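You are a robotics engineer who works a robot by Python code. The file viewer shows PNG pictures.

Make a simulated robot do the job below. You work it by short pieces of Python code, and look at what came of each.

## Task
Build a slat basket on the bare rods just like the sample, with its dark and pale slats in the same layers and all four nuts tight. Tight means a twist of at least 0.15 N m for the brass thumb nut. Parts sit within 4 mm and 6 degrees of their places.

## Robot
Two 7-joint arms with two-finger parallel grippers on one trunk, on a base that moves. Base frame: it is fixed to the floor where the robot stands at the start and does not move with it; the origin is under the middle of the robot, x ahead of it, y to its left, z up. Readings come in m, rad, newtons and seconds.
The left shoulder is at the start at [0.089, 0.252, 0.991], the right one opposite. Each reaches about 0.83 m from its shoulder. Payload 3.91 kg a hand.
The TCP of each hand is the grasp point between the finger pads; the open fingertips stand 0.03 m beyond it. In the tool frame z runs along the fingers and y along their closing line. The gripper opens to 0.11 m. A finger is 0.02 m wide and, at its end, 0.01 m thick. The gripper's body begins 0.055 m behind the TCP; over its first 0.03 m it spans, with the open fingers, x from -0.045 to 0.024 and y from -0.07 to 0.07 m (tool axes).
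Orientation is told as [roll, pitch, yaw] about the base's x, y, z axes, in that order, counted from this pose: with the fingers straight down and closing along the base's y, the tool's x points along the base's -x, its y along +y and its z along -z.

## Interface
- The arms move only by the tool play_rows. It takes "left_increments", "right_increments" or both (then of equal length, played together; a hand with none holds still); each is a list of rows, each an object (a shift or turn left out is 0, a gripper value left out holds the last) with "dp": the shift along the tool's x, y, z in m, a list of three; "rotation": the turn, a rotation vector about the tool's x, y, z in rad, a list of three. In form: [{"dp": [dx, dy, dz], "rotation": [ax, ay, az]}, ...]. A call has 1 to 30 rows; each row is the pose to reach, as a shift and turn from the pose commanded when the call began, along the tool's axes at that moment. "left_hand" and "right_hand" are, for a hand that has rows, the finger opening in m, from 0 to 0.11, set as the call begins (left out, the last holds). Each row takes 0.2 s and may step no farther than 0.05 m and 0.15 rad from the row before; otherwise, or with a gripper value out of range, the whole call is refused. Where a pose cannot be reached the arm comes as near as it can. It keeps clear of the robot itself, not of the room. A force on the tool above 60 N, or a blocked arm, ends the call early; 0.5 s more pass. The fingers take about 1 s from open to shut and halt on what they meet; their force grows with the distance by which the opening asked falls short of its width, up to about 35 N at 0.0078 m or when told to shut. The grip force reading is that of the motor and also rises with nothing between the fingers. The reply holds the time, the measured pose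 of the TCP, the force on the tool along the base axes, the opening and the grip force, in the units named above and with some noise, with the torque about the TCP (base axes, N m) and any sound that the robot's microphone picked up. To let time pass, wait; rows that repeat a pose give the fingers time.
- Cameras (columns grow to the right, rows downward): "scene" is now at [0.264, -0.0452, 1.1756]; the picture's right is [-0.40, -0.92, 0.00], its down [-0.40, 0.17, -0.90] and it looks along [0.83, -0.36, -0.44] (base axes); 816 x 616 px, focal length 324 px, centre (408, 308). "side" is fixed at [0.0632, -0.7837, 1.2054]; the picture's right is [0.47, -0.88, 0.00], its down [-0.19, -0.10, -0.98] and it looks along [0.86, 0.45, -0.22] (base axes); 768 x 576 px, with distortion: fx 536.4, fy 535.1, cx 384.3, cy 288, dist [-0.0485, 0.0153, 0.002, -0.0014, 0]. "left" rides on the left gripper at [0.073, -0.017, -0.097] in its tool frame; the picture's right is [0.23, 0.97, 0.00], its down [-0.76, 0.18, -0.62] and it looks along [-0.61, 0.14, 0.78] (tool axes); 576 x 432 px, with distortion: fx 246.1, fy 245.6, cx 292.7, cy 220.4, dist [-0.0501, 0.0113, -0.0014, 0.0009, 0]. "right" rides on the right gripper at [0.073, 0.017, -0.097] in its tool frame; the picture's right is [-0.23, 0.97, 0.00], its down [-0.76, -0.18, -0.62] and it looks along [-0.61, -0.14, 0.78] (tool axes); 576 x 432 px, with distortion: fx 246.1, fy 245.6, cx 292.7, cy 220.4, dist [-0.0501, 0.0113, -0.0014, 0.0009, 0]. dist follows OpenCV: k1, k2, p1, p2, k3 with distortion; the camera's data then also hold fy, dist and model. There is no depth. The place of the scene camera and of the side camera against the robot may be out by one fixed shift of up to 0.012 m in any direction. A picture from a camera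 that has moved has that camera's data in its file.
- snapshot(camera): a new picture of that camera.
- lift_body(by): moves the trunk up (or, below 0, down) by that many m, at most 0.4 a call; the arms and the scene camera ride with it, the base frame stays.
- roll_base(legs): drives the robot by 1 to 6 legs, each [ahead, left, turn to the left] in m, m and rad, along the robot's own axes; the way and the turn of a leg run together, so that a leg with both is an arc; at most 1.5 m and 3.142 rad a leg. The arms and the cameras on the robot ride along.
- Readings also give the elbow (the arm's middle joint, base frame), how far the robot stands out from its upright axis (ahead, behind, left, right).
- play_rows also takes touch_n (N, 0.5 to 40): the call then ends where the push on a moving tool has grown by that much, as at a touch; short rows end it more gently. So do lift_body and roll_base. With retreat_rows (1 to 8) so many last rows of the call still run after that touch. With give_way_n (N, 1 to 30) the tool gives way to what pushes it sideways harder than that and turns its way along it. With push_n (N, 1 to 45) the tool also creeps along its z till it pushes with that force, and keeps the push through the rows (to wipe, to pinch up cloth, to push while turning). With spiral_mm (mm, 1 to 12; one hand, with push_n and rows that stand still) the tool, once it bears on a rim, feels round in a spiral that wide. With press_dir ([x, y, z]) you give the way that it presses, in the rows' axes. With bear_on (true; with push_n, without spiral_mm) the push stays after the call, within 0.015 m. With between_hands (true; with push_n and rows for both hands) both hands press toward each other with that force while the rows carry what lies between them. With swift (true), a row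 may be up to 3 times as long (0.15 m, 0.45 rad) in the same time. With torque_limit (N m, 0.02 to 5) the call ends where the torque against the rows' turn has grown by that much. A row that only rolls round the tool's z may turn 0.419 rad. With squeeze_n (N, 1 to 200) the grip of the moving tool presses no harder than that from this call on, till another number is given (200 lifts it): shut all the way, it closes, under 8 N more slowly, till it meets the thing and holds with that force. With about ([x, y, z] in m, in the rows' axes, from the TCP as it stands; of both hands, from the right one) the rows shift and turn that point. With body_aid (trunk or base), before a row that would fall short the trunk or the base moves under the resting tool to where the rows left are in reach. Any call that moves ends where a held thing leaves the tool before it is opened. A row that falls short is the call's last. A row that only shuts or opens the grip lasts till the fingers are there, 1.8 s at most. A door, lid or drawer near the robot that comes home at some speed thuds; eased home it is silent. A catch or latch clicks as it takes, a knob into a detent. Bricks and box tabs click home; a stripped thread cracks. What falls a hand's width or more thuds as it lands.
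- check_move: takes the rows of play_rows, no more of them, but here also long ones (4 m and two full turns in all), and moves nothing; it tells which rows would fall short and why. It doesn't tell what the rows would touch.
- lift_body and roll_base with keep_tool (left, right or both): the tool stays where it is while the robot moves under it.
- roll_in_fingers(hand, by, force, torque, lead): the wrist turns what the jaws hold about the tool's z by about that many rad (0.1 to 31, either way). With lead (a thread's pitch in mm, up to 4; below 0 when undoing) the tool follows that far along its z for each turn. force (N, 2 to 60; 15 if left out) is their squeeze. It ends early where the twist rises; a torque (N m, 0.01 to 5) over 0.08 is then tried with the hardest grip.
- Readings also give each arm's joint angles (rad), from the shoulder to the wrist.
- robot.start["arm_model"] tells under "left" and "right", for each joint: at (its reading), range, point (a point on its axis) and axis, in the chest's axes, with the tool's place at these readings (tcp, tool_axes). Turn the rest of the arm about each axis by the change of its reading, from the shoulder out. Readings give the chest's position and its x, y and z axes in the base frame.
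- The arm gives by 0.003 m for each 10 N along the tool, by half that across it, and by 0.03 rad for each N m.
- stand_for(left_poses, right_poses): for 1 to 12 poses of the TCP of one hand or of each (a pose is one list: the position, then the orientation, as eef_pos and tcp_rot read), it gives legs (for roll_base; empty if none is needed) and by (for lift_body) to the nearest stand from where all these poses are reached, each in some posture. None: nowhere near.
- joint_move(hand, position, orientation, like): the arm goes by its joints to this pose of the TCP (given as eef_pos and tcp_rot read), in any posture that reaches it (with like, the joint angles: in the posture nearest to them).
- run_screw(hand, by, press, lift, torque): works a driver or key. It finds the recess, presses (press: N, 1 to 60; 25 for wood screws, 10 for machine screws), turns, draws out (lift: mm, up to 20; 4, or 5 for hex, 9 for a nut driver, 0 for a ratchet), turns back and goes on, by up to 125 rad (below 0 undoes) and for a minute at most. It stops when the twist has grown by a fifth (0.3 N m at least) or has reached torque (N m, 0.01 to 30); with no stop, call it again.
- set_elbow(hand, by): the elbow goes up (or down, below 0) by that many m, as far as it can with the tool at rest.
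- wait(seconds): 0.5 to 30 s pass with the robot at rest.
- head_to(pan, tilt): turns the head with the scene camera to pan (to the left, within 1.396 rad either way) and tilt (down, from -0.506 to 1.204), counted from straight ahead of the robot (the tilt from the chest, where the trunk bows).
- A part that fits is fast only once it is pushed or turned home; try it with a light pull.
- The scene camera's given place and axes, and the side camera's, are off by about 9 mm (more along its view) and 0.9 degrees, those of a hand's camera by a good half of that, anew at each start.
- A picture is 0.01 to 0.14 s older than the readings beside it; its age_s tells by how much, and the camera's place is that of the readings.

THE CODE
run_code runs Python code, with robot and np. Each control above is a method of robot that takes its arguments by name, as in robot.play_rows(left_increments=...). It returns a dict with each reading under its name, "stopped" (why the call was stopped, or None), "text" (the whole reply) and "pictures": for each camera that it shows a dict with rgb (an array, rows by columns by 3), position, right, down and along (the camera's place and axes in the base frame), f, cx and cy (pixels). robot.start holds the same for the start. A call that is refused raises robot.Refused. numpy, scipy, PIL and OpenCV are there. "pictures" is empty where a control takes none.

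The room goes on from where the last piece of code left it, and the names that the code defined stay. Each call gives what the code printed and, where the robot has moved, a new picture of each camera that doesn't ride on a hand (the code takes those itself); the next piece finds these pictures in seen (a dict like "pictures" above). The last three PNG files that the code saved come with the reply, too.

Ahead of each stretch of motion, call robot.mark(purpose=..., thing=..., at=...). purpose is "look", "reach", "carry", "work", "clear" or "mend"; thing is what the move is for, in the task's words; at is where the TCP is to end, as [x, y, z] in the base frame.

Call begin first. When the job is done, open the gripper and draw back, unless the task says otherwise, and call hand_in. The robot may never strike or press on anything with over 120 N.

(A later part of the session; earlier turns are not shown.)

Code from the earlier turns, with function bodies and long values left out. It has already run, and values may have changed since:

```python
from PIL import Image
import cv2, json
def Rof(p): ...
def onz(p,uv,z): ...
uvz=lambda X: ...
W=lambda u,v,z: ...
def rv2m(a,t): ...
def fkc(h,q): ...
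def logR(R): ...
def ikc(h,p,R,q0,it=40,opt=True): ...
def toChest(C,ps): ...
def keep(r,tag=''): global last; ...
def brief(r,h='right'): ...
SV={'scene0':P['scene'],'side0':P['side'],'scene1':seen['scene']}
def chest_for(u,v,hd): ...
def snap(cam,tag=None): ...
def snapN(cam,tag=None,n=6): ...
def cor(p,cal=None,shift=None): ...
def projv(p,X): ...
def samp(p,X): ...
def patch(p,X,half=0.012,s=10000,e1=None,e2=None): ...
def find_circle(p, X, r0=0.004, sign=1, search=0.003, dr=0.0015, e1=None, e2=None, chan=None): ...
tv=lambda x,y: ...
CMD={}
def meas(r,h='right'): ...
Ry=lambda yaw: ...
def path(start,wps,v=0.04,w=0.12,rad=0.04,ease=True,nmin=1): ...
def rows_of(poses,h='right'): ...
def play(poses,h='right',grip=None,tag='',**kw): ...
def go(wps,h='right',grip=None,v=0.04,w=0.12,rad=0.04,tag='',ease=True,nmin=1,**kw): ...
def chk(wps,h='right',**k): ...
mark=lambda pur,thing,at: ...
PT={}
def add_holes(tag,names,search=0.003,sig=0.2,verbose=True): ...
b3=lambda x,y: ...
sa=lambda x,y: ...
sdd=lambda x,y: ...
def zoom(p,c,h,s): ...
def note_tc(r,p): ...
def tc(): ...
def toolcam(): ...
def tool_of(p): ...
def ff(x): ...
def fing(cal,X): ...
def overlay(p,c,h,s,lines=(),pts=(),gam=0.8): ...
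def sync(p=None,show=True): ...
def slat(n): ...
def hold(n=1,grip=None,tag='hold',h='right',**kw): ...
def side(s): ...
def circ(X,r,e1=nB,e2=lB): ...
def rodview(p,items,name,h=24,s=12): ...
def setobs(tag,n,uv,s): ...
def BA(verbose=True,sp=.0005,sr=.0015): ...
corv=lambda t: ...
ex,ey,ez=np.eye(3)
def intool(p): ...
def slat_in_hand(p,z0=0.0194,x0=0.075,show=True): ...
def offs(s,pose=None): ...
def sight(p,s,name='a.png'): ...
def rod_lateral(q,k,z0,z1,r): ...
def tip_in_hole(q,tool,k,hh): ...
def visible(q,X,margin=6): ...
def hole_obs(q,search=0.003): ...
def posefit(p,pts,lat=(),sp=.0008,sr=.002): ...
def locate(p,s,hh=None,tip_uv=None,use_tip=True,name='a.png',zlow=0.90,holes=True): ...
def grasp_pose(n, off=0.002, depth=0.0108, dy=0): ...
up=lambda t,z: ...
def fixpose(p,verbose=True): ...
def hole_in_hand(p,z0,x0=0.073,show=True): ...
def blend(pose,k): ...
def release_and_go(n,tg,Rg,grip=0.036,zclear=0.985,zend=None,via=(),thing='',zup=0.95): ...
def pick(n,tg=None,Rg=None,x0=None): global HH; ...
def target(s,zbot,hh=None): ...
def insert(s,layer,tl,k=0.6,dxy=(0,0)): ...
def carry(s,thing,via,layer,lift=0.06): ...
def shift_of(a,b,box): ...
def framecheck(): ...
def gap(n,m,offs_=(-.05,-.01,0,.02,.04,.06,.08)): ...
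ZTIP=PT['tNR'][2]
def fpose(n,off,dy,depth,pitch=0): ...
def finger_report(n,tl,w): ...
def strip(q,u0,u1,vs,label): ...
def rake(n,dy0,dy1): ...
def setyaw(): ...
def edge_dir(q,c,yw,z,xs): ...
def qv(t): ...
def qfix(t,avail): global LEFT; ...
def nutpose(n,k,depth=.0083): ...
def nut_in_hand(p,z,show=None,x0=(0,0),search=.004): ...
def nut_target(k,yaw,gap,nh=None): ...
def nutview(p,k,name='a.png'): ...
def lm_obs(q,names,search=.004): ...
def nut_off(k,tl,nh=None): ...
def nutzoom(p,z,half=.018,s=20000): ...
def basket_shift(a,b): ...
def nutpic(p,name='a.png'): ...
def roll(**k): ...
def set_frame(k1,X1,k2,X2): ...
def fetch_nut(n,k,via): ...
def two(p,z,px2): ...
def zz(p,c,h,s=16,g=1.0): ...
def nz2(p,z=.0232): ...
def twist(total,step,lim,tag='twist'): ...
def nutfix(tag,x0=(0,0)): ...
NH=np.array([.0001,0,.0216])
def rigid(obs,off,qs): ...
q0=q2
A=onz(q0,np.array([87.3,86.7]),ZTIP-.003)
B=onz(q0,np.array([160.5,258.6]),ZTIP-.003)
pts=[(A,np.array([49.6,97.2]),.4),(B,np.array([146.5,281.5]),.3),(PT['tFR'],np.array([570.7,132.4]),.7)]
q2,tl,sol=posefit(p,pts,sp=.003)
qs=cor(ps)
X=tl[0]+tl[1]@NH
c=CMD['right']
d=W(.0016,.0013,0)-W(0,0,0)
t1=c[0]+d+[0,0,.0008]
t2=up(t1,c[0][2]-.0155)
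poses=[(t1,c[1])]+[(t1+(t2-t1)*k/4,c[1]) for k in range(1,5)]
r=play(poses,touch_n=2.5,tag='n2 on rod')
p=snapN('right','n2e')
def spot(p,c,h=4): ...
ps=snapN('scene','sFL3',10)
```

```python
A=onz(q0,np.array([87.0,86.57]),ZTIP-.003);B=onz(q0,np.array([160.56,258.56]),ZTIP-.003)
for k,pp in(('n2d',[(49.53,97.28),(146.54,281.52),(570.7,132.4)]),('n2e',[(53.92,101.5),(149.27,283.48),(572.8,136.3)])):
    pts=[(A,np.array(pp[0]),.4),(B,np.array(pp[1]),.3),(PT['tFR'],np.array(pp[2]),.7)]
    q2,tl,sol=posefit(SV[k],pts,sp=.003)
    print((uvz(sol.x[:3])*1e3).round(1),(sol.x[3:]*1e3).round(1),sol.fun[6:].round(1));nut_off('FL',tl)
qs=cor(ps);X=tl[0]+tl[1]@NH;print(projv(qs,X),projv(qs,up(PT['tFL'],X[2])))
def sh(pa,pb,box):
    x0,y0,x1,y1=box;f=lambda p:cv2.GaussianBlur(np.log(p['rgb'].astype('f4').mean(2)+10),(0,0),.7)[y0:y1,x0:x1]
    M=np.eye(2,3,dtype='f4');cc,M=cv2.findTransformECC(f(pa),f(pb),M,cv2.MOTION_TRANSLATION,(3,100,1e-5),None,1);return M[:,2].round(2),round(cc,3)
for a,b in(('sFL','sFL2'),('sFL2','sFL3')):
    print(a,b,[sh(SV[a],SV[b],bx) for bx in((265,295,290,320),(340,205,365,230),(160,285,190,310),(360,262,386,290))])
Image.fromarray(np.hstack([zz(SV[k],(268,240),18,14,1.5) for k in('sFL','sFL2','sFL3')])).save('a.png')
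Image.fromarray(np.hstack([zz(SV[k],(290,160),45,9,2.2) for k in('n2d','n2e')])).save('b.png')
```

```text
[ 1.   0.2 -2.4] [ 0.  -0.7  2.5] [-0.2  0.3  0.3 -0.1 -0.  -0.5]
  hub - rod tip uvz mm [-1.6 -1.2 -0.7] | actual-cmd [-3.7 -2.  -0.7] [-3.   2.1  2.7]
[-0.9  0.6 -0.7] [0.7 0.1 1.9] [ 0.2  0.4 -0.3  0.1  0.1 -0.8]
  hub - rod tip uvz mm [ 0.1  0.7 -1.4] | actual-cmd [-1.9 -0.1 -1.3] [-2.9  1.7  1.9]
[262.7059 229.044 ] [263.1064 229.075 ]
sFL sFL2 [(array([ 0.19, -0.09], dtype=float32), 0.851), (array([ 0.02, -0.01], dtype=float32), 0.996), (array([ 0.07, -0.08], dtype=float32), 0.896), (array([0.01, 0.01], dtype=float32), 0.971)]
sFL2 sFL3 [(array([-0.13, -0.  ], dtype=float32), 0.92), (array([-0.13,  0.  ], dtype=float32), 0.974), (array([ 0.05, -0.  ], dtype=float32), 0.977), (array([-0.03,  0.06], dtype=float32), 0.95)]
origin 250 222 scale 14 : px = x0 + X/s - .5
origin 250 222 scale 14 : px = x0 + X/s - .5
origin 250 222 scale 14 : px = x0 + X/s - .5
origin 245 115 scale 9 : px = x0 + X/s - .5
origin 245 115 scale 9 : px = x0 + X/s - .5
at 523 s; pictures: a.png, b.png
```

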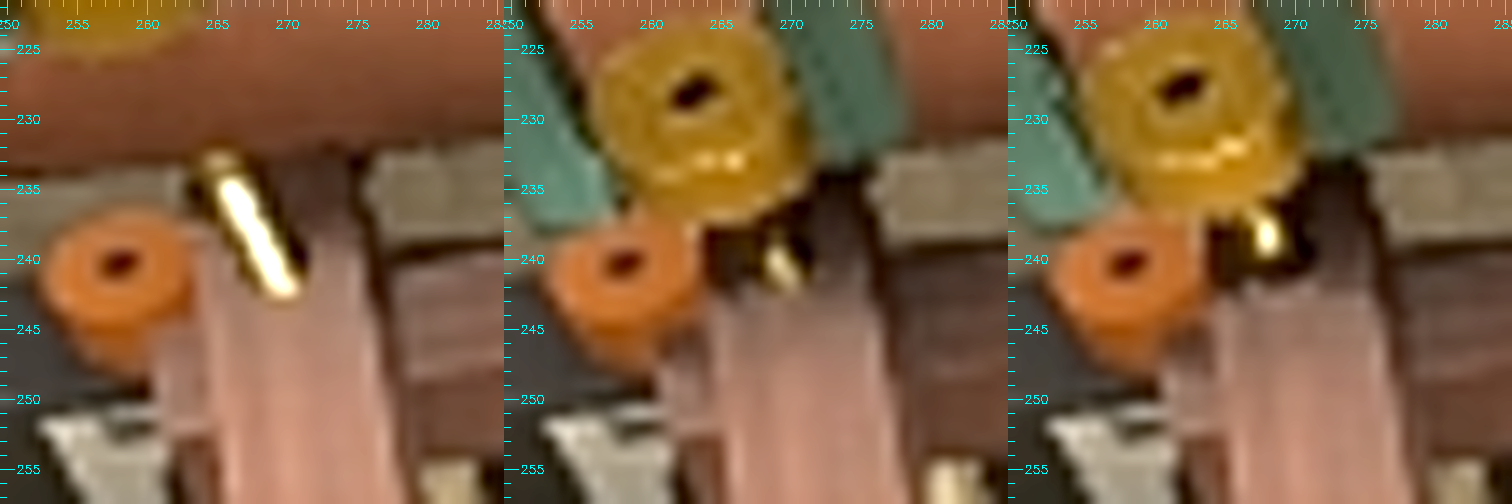

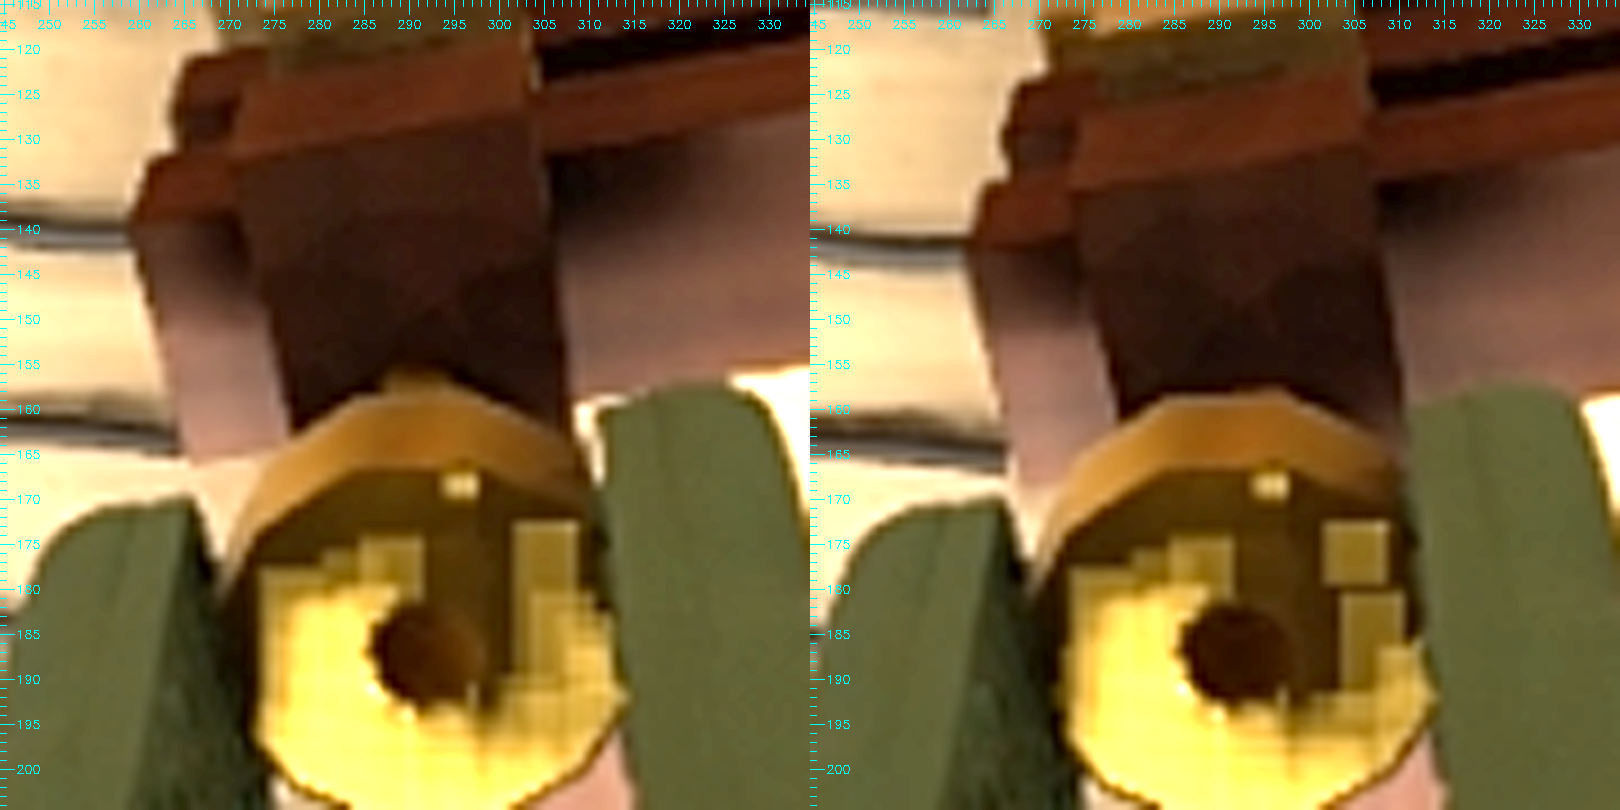

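```python
c=CMD['right']
mark('work','brass thumb nut',up(c[0],1.016))
r=play([c]*2,push_n=5,spiral_mm=2,tag='feel onto rod');brief(r)
print([l for l in r['text'].split('\n') if not l.startswith(('left','right','chest','head','stands','trunk','robot x'))])
p=snapN('right','n2f');nutpic(p);nut_off('FL',meas(r))
```

```text
[feel onto rod] t=541.1 stop=None uvz=[1.1244 0.5462 1.0143] err=[  0.3  -3.2 -14.6] rerr=[-0. -4. -6.] F=[4.8, 0.0, 4.1] M=[0.0, -0.04, 0.04] w=0.0234 g=34.8 
t 541.1 stop: None | uvz [1.1244 0.5462 1.0143] rot [-0.003  0.004  2.81 ] F [4.8, 0.0, 4.1] M [0.0, -0.04, 0.04] w 0.0234 34.8 q [1.627, -0.044, -1.401, 0.853, 1.344, -1.602, -2.187]
['clock: 541.1', 'the right tool went since the first touch: [-0.0014, -0.002, -0.0006]']
  hub - rod tip uvz mm [  2.5  -2.2 -14.6] | actual-cmd [0. 0. 0.] [0. 0. 0.]
at 541 s; pictures: scene, side, a.png
```

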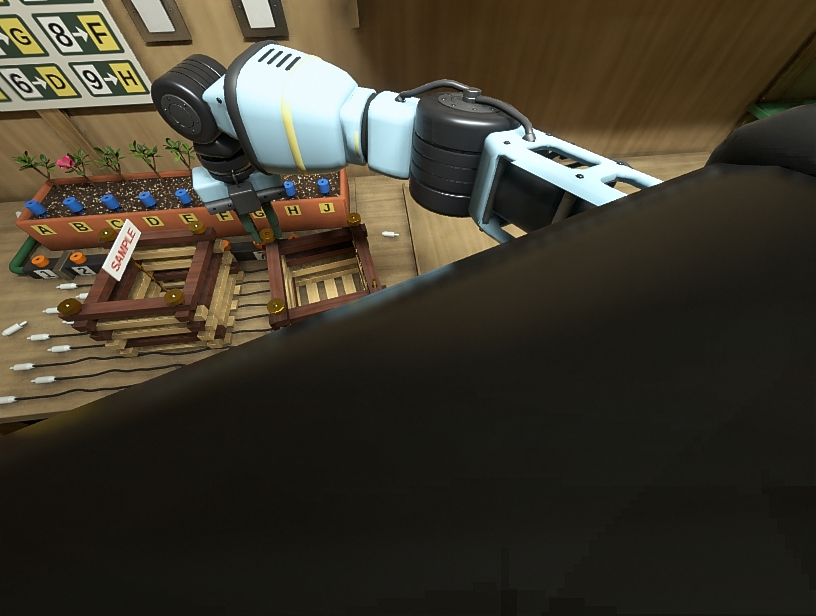

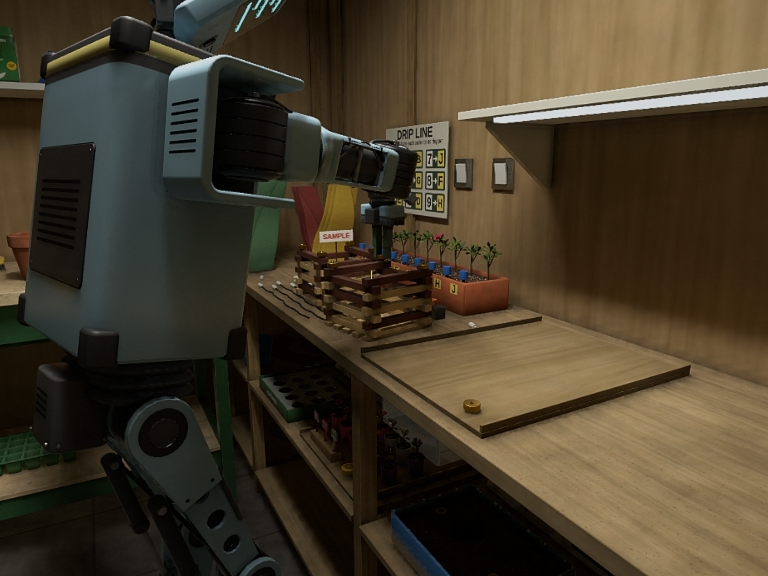

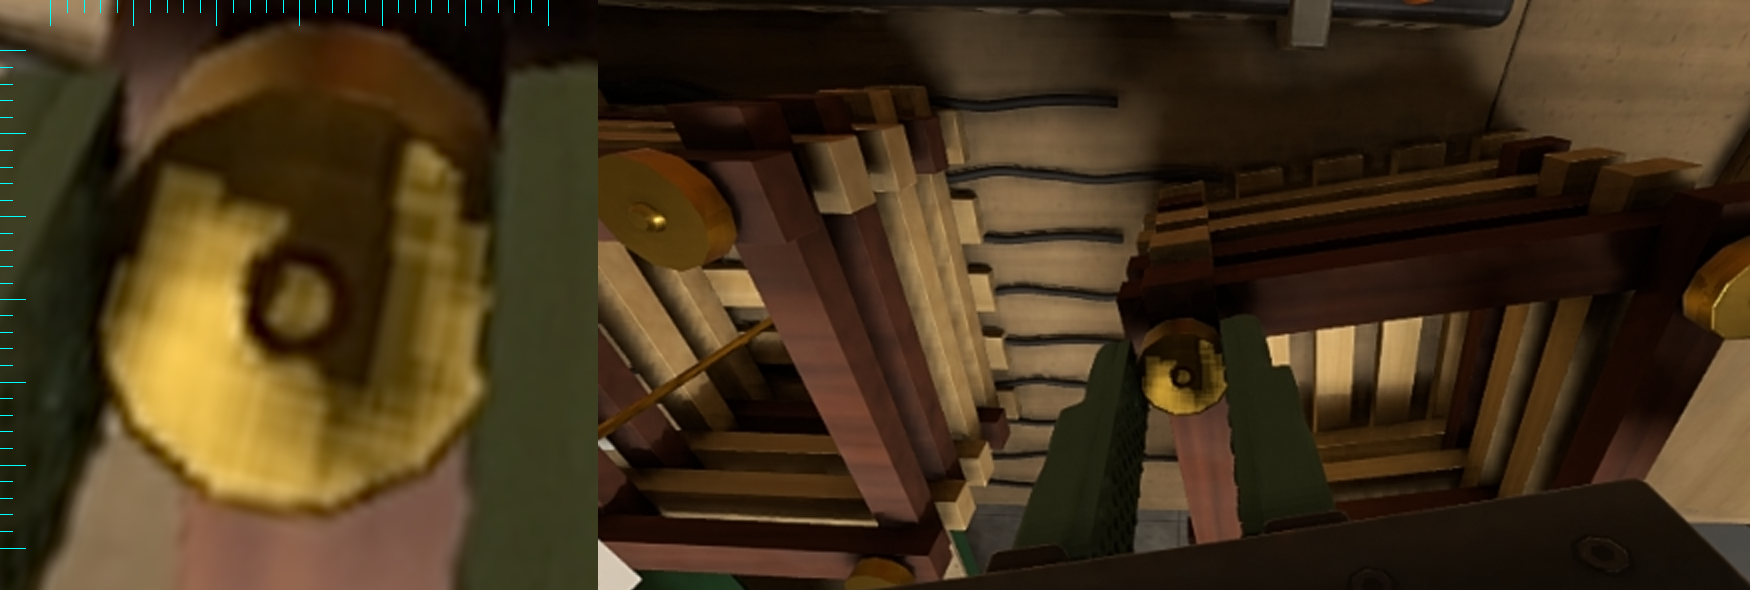

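```python
mark('work','brass thumb nut',up(CMD['right'][0],1.011))
r=roll(by=31,force=30,lead=0.8,torque=0.25)
p=snapN('right','n2g');nutpic(p)
```

```text
clock: 609.8
right_eef_pos: [1.2407, -0.1579, 1.0145]
right_tcp_rot: [0.0, -0.006, 1.871]
right_force: [0.6, 0.3, 0.1]
right_mean force: [-0.07, -0.17, -0.36]
right_moment: [0.01, 0.01, 0.01]
right_gripper_width: 0.0361
right_grasp_force: 0.1
right_joint angles: [1.583, -0.058, -1.302, 0.836, 1.25, -1.646, -1.271]
right_elbow: [0.9682, -0.3101, 1.1906]
fingers rolled: 19.809
strokes: 7
fingertips over slat mm 6.1 [1.1249 0.5467 1.0145]
at 610 s; pictures: scene, side, a.png
```

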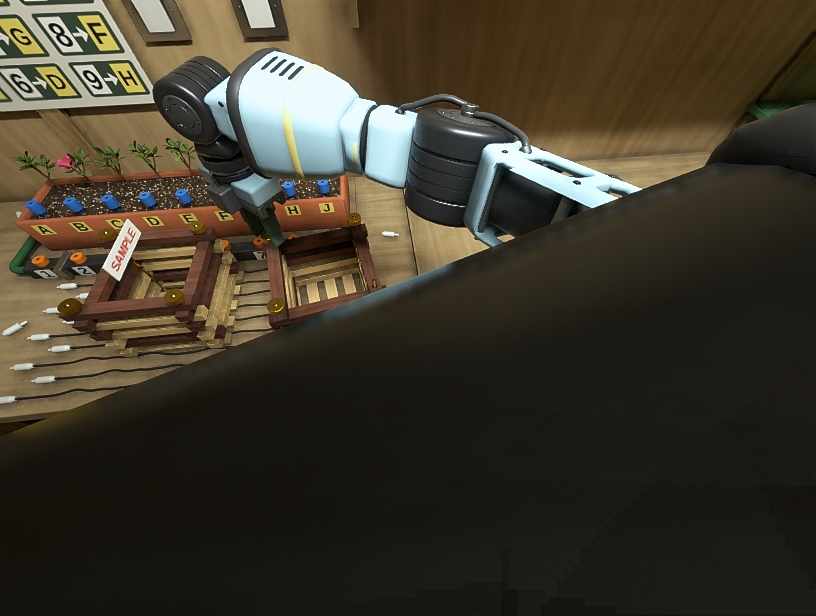

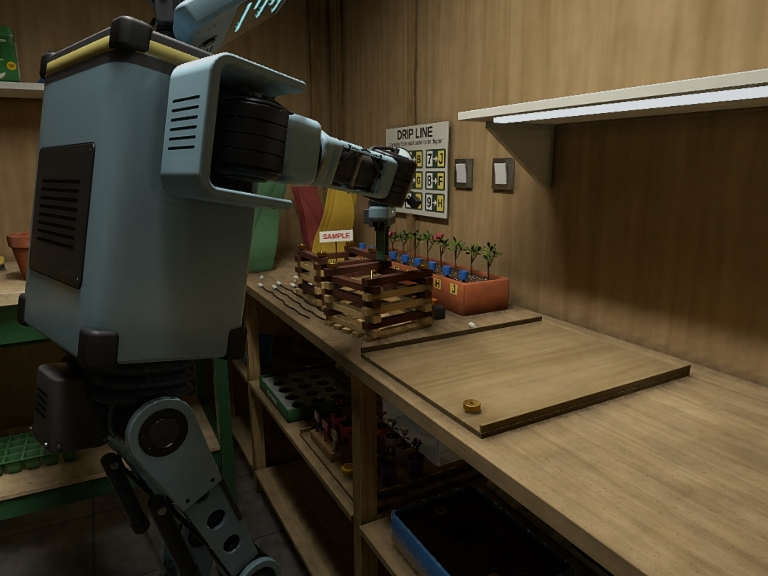

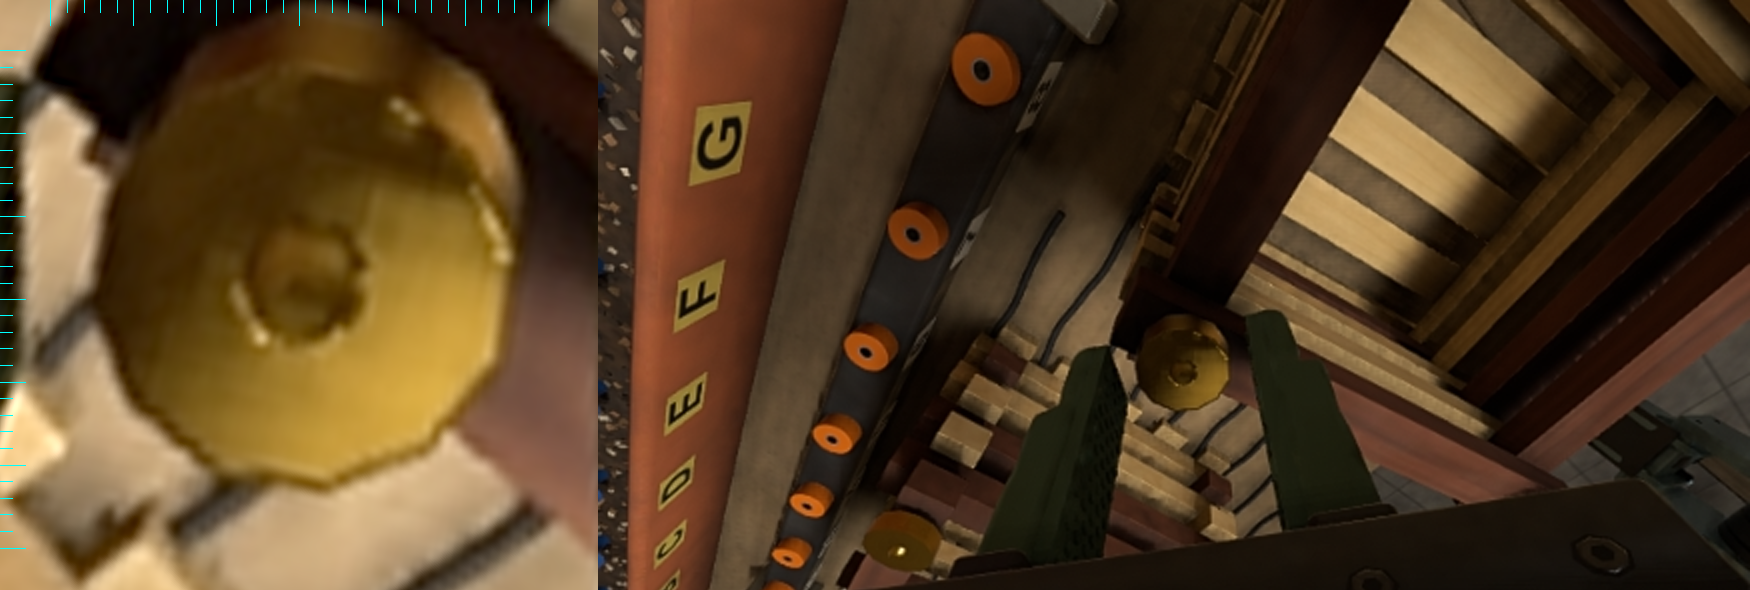

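```python
p=snapN('right','n2g',16)
def nz3(p,z=.0232,half=.009,s=40000):
    a=patch(intool(p),np.array([0,0,z]),half,s,ey,-ex);lo,hi=np.percentile(a[...,0],[1,99]);a=np.clip((a-lo*.5)*240/(hi-lo*.5),0,255);return a.astype('u1')
Image.fromarray(np.hstack([nz3(SV[k]) for k in('n2g','n1g')])).save('a.png')
```

```text
at 610 s; pictures: a.png
```

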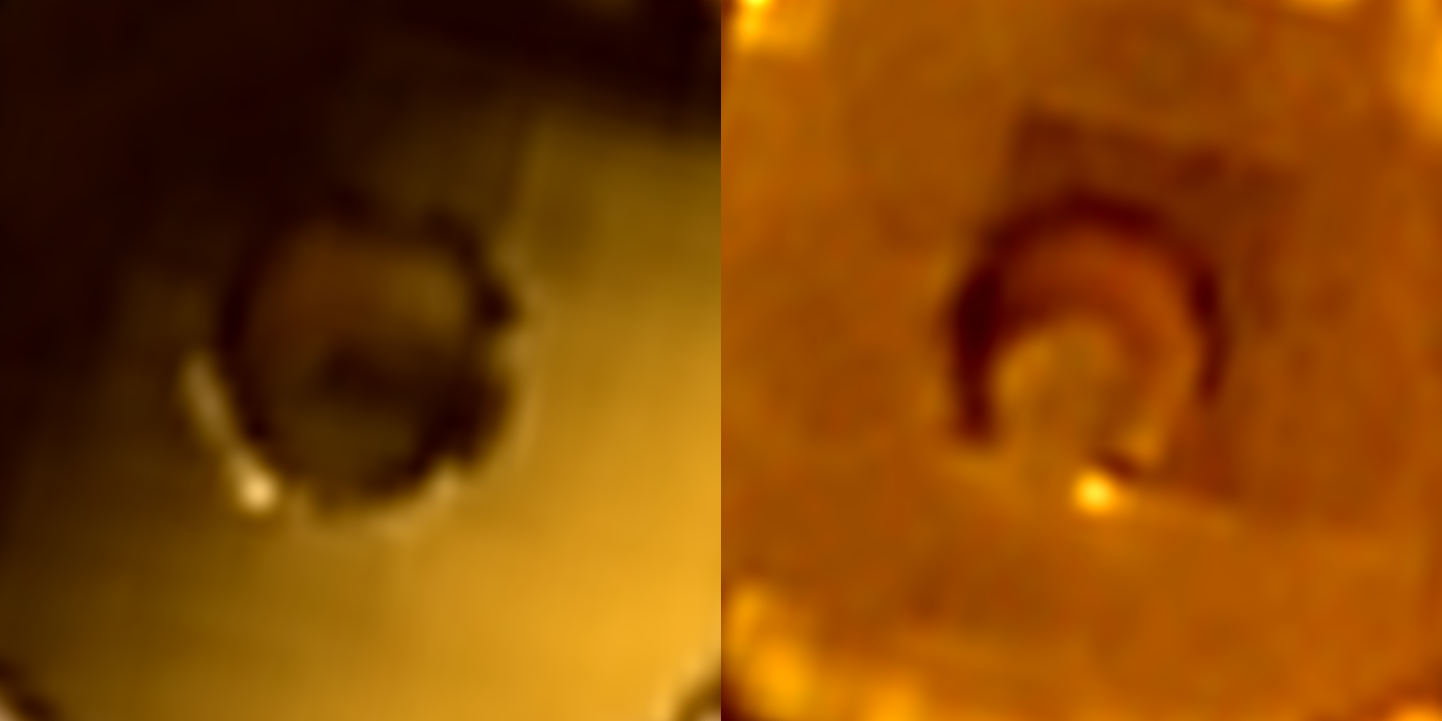

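```python
mark('work','brass thumb nut',up(CMD['right'][0],1.013))
r=roll(by=13,force=30,lead=0.8,torque=0.25);print(r['stopped'])
p=snapN('right','n2h',12);nutpic(p)
Image.fromarray(np.hstack([nz3(SV[k]) for k in('n2h','n1i')])).save('b.png')
```

```text
clock: 634.6
right_eef_pos: [1.2395, -0.157, 1.0132]
right_tcp_rot: [0.004, 0.005, -0.539]
right_force: [-0.1, -0.5, 0.3]
right_mean force: [-0.02, -0.17, 0.04]
right_moment: [-0.02, -0.04, 0.0]
right_gripper_width: 0.0372
right_grasp_force: 0.1
right_joint angles: [1.396, -0.157, -0.824, 0.841, 0.737, -1.833, 1.016]
right_elbow: [0.959, -0.2775, 1.1457]
fingers rolled: 6.091
strokes: 4
stopped: the twist at the wrist rose to the torque asked for
fingertips over slat mm 4.8 [1.1234 0.5468 1.0132]
the twist at the wrist rose to the torque asked for
at 635 s; pictures: scene, side, a.png, b.png
```

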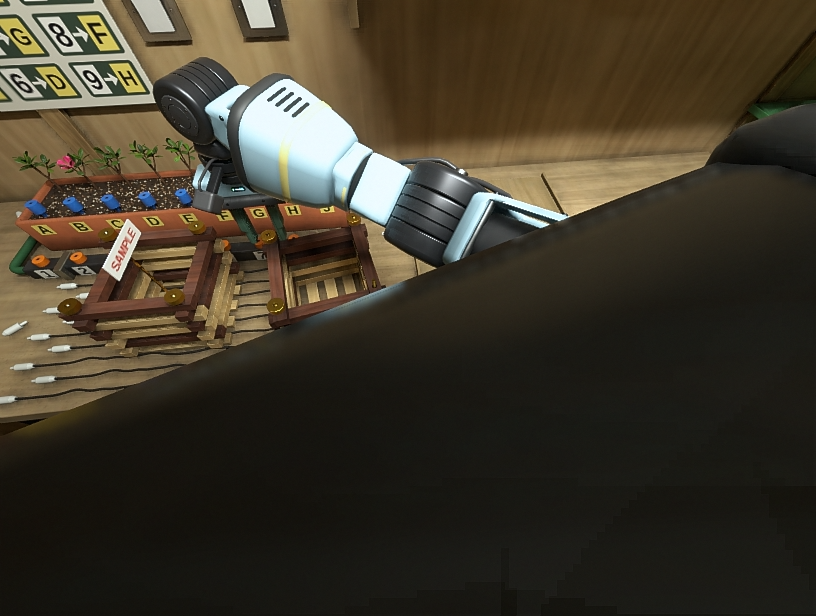

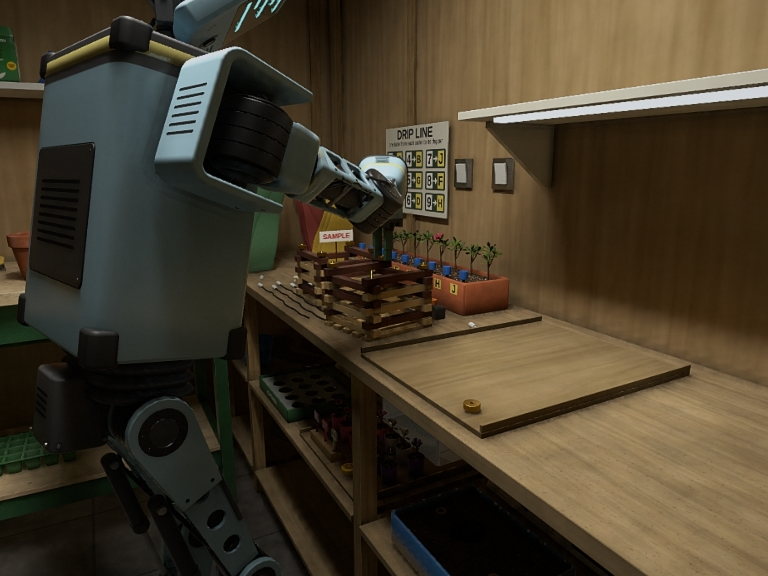

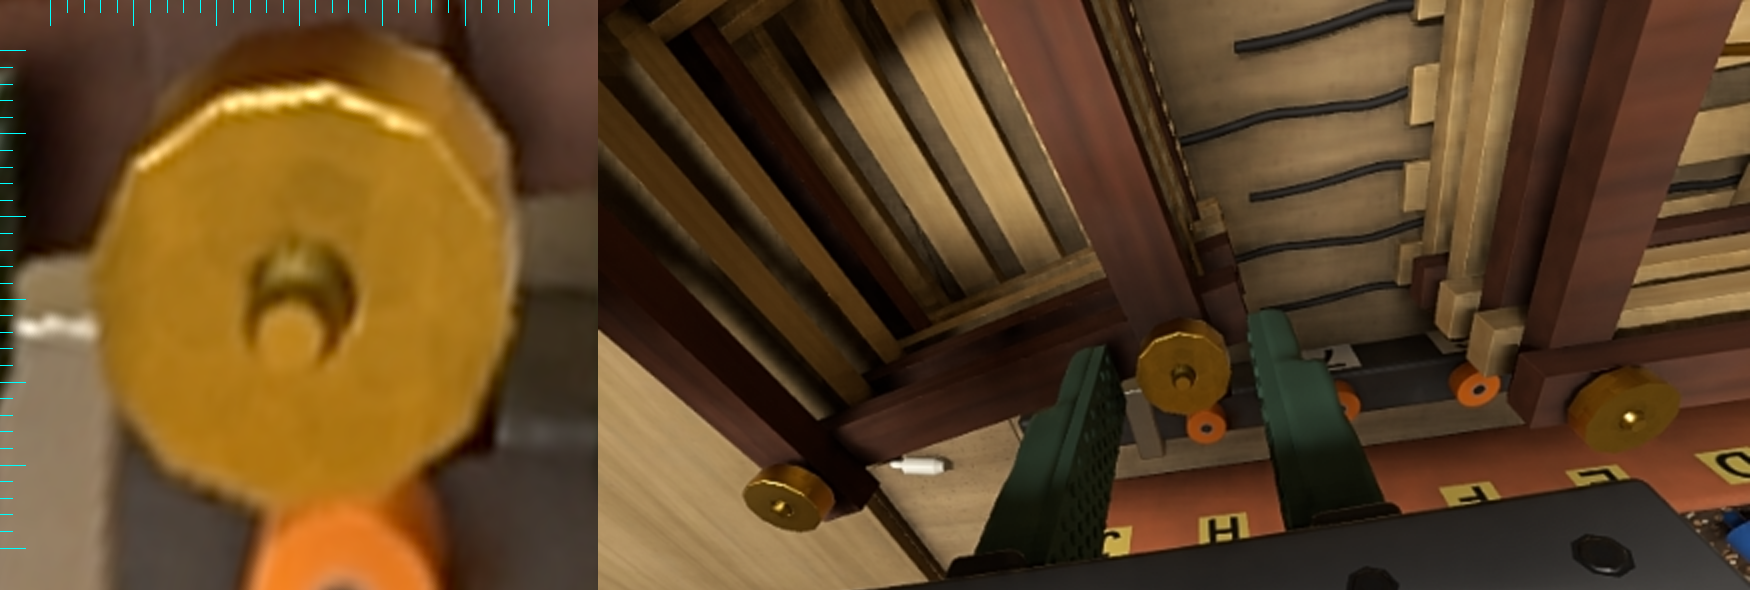

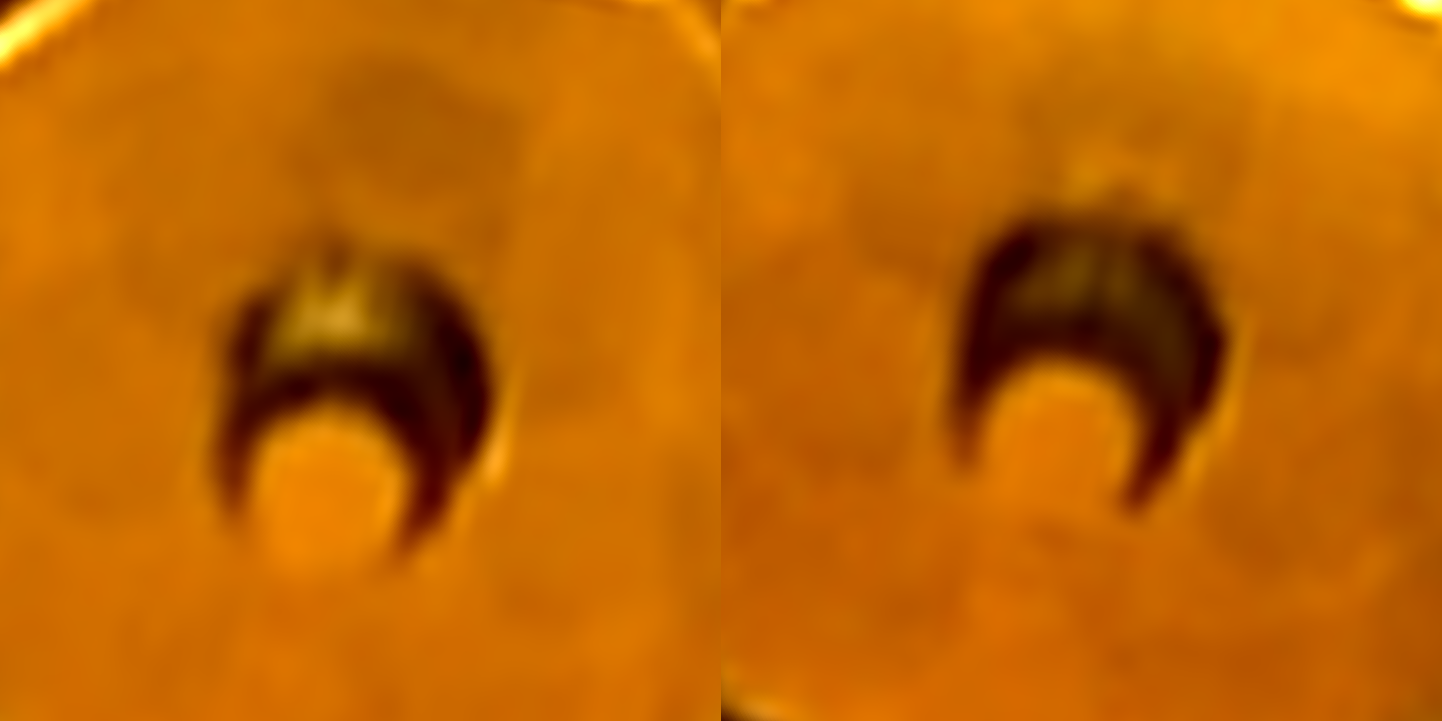

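```python
c=CMD['right']
tg,Rg=nutpose('n3',3,.0086)
wp=[(up(c[0],1.057),c[1],.02),(W(1.04,.28,1.057),Ry(.8),.06),(W(.975,.02,.965),Ry(1.45),.05),(up(tg,.915),Rg,.015),(tg,Rg)]
poses=path(c,wp,w=.14);t_=robot.check_move(right_increments=rows_of(poses))['text'];print(t_,len(poses))
assert 'every row' in t_
mark('reach','brass thumb nut',tg)
r=play(poses,grip=0.041,tag='to n3');brief(r)
p,z=nutfix('n3a')
```

```text
every row is in reach 20
[to n3] t=639.0 stop=None uvz=[ 0.9578 -0.03    0.8804] err=[ 0.1  0.  -3. ] rerr=[ 2. -5.  2.] F=[-0.3, 0.5, 0.5] M=[0.01, -0.01, -0.03] w=0.0411 g=0.1 
t 639.0 stop: None | uvz [ 0.9578 -0.03    0.8804] rot [-0.003 -0.005  0.973] F [-0.3, 0.5, 0.5] M [0.01, -0.01, -0.03] w 0.0411 0.1 q [1.005, 1.724, -1.513, 2.157, 1.234, -0.93, -0.681]
[0.8804, np.float64(0.8803120244093414), np.float64(0.8834)] 0.018356012204670757
1 [ 0.69 -0.9  18.36] 3.8 0.16
-1 [-1.95  2.87 18.36] 3.22 0.34
-1 [ 1.09 -1.06 18.36] 12.31 0.1
at 639 s; pictures: scene, side, a.png
```

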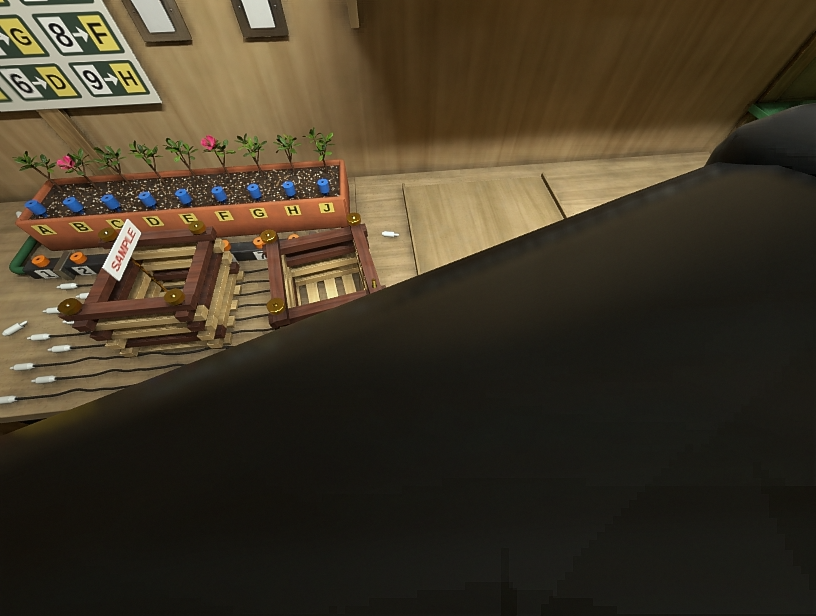

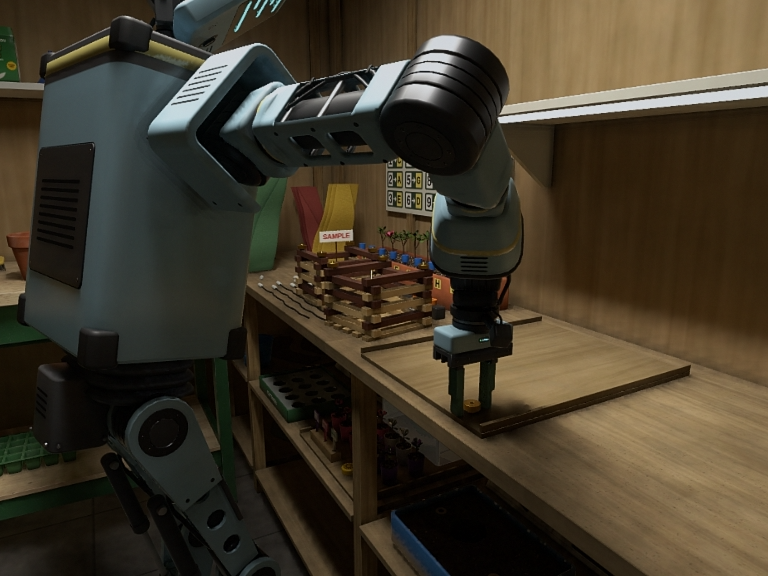

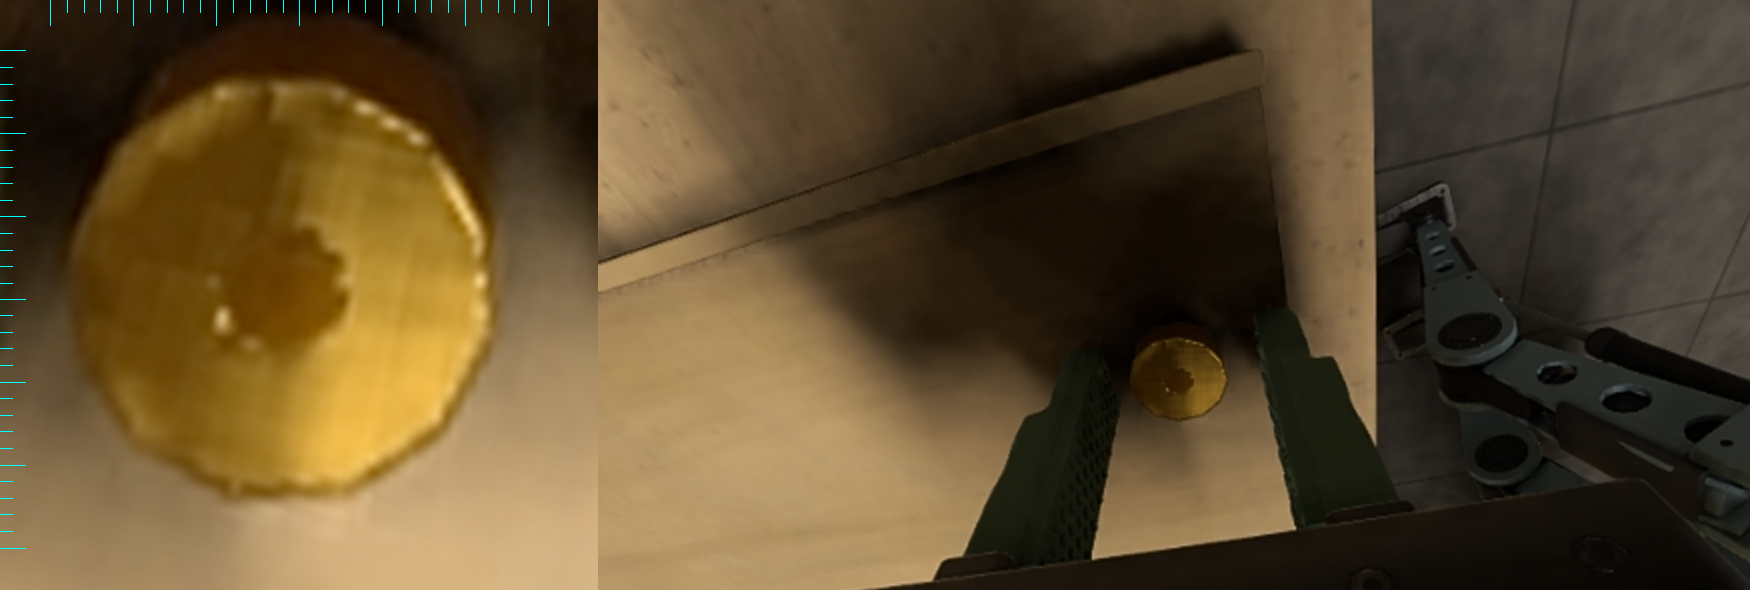

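```python
c=CMD['right']
tg=c[0]+c[1]@np.array([.0005,-.0007,0])+np.array([0,0,.0024])
mark('reach','brass thumb nut',tg)
r=go([(tg,c[1])],grip=0.032,nmin=2,tag='centre n3')
p,z=nutfix('n3b')
```

```text
[centre n3] t=639.7 stop=None uvz=[ 0.9583 -0.0296  0.8831] err=[-0.2  1.  -2.7] rerr=[ 1. -4.  2.] F=[0.6, 0.7, -0.2] M=[0.0, 0.03, 0.03] w=0.0324 g=0.0 
[0.8831, np.float64(0.8844745320080137), np.float64(0.8857999999999999)] 0.021787266004006933
1 [ 0.48  0.55 21.79] 3.44 0.23
-1 [-3.99  0.47 21.79] 3.11 0.29
-1 [ 1.01 -0.1  21.79] 12.32 0.15
at 640 s; pictures: scene, side, a.png
```

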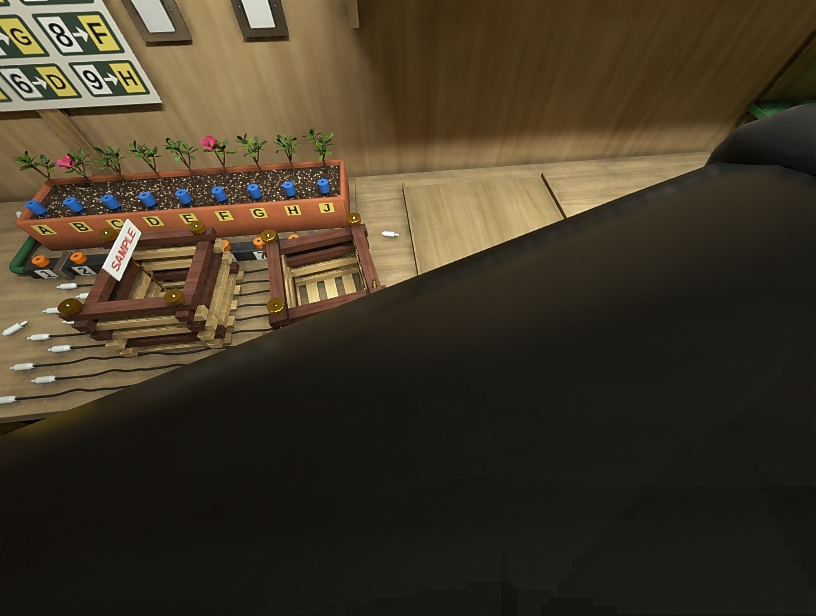

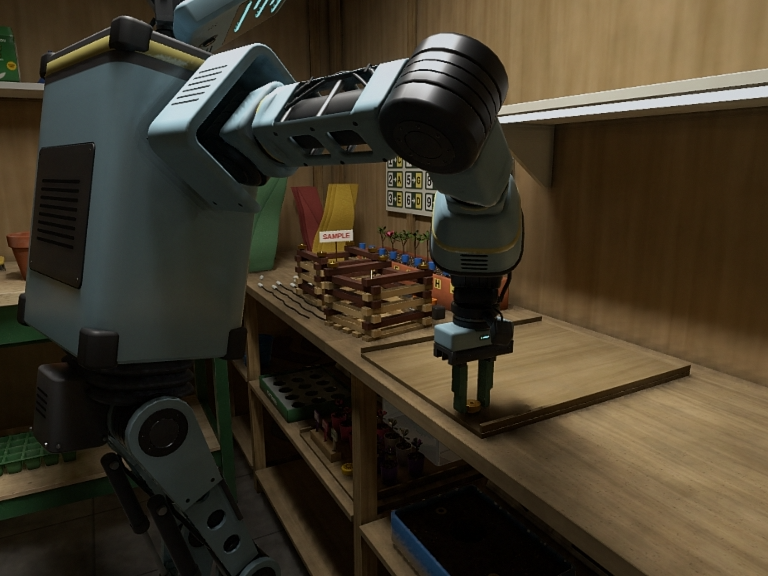

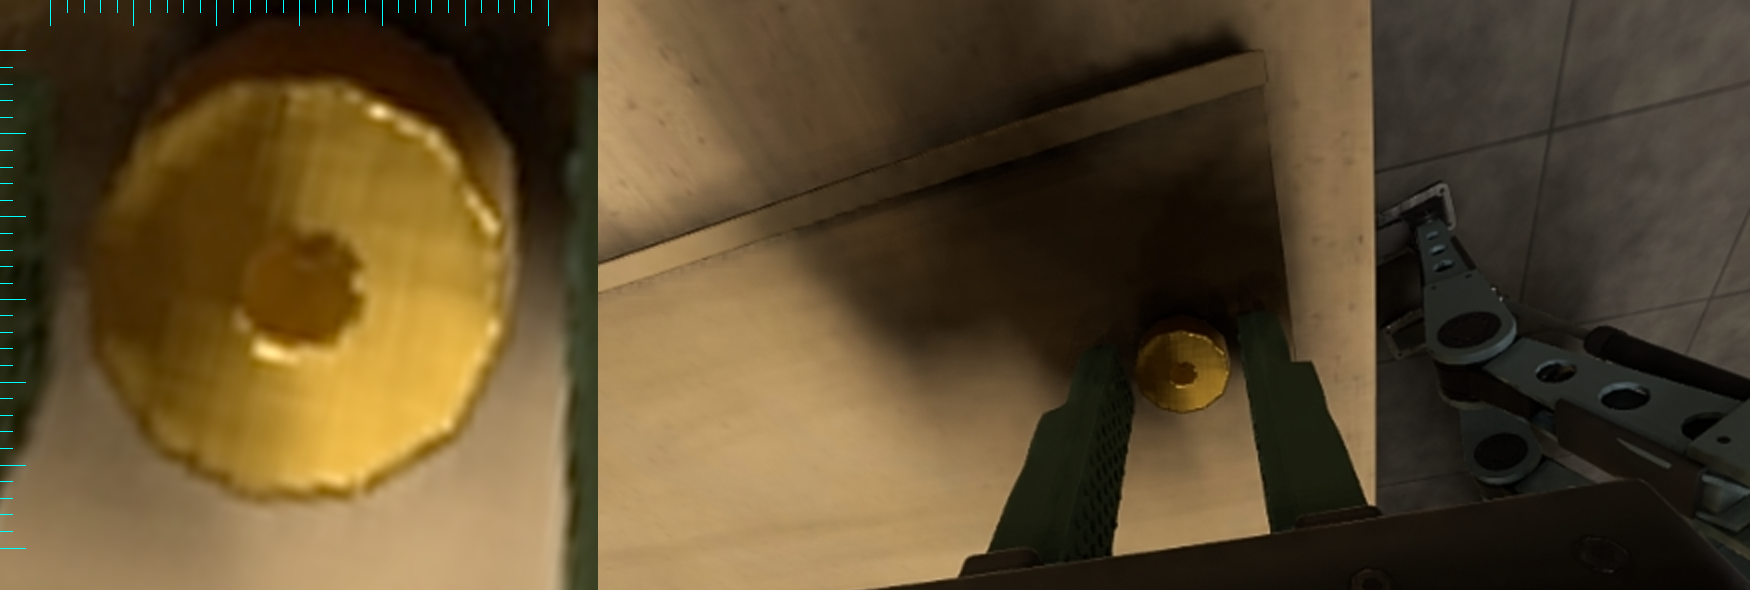

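```python
r=hold(1,grip=0.0,tag='grip n3')
p,z=nutfix('n3c')
ps=snapN('scene','s640',10);qs=cor(ps)
for k in('NL','NR','FL','FR'):print(k,projv(qs,PT['t'+k]))
Image.fromarray(np.hstack([zz(ps,c_,15,14,1.5) for c_ in((277,306),(372,281),(268,239),(352,217))])).save('b.png')
print([sh(SV['s516'],ps,bx) for bx in((265,295,290,320),(342,208,364,228),(160,285,190,310),(364,270,384,288),(280,180,335,200))])
```

```text
[grip n3] t=640.3 stop=None uvz=[ 0.9583 -0.0296  0.8831] err=[-0.2  1.  -2.7] rerr=[ 1. -4.  2.] F=[-0.1, -0.4, 0.4] M=[-0.04, -0.02, 0.01] w=0.0241 g=35.2 
[0.8831, np.float64(0.8844763426098781), np.float64(0.8857999999999999)] 0.02178817130493904
1 [ 0.56  0.19 21.79] 3.6 0.16
-1 [-4.14  0.51 21.79] 3.14 0.23
-1 [ 0.97 -0.12 21.79] 12.34 0.21
NL [276.1708 303.6178]
NR [374.2461 277.4574]
FL [265.7116 234.1637]
FR [351.4449 214.5911]
origin 262 291 scale 14 : px = x0 + X/s - .5
origin 357 266 scale 14 : px = x0 + X/s - .5
origin 253 224 scale 14 : px = x0 + X/s - .5
origin 337 202 scale 14 : px = x0 + X/s - .5
Traceback (most recent call last):
  File "code130", line 6, in <module>
    print([sh(SV['s516'],ps,bx) for bx in((265,295,290,320),(342,208,364,228),(160,285,190,310),(364,270,384,288),(280,180,335,200))])
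           ~~^^^^^^^^^^^^^^^^^^
  File "code123", line 9, in sh
    M=np.eye(2,3,dtype='f4');cc,M=cv2.findTransformECC(f(pa),f(pb),M,cv2.MOTION_TRANSLATION,(3,100,1e-5),None,1);return M[:,2].round(2),round(cc,3)
                                  ~~~~~~~~~~~~~~~~~~~~^^^^^^^^^^^^^^^^^^^^^^^^^^^^^^^^^^^^^^^^^^^^^^^^^^^^^^^^^^
cv2.error: OpenCV(4.12.0) /io/opencv/modules/video/src/ecc.cpp:574: error: (-7:Iterations do not converge) NaN encountered. in function 'findTransformECC'
at 640 s; pictures: scene, side, a.png, b.png
```

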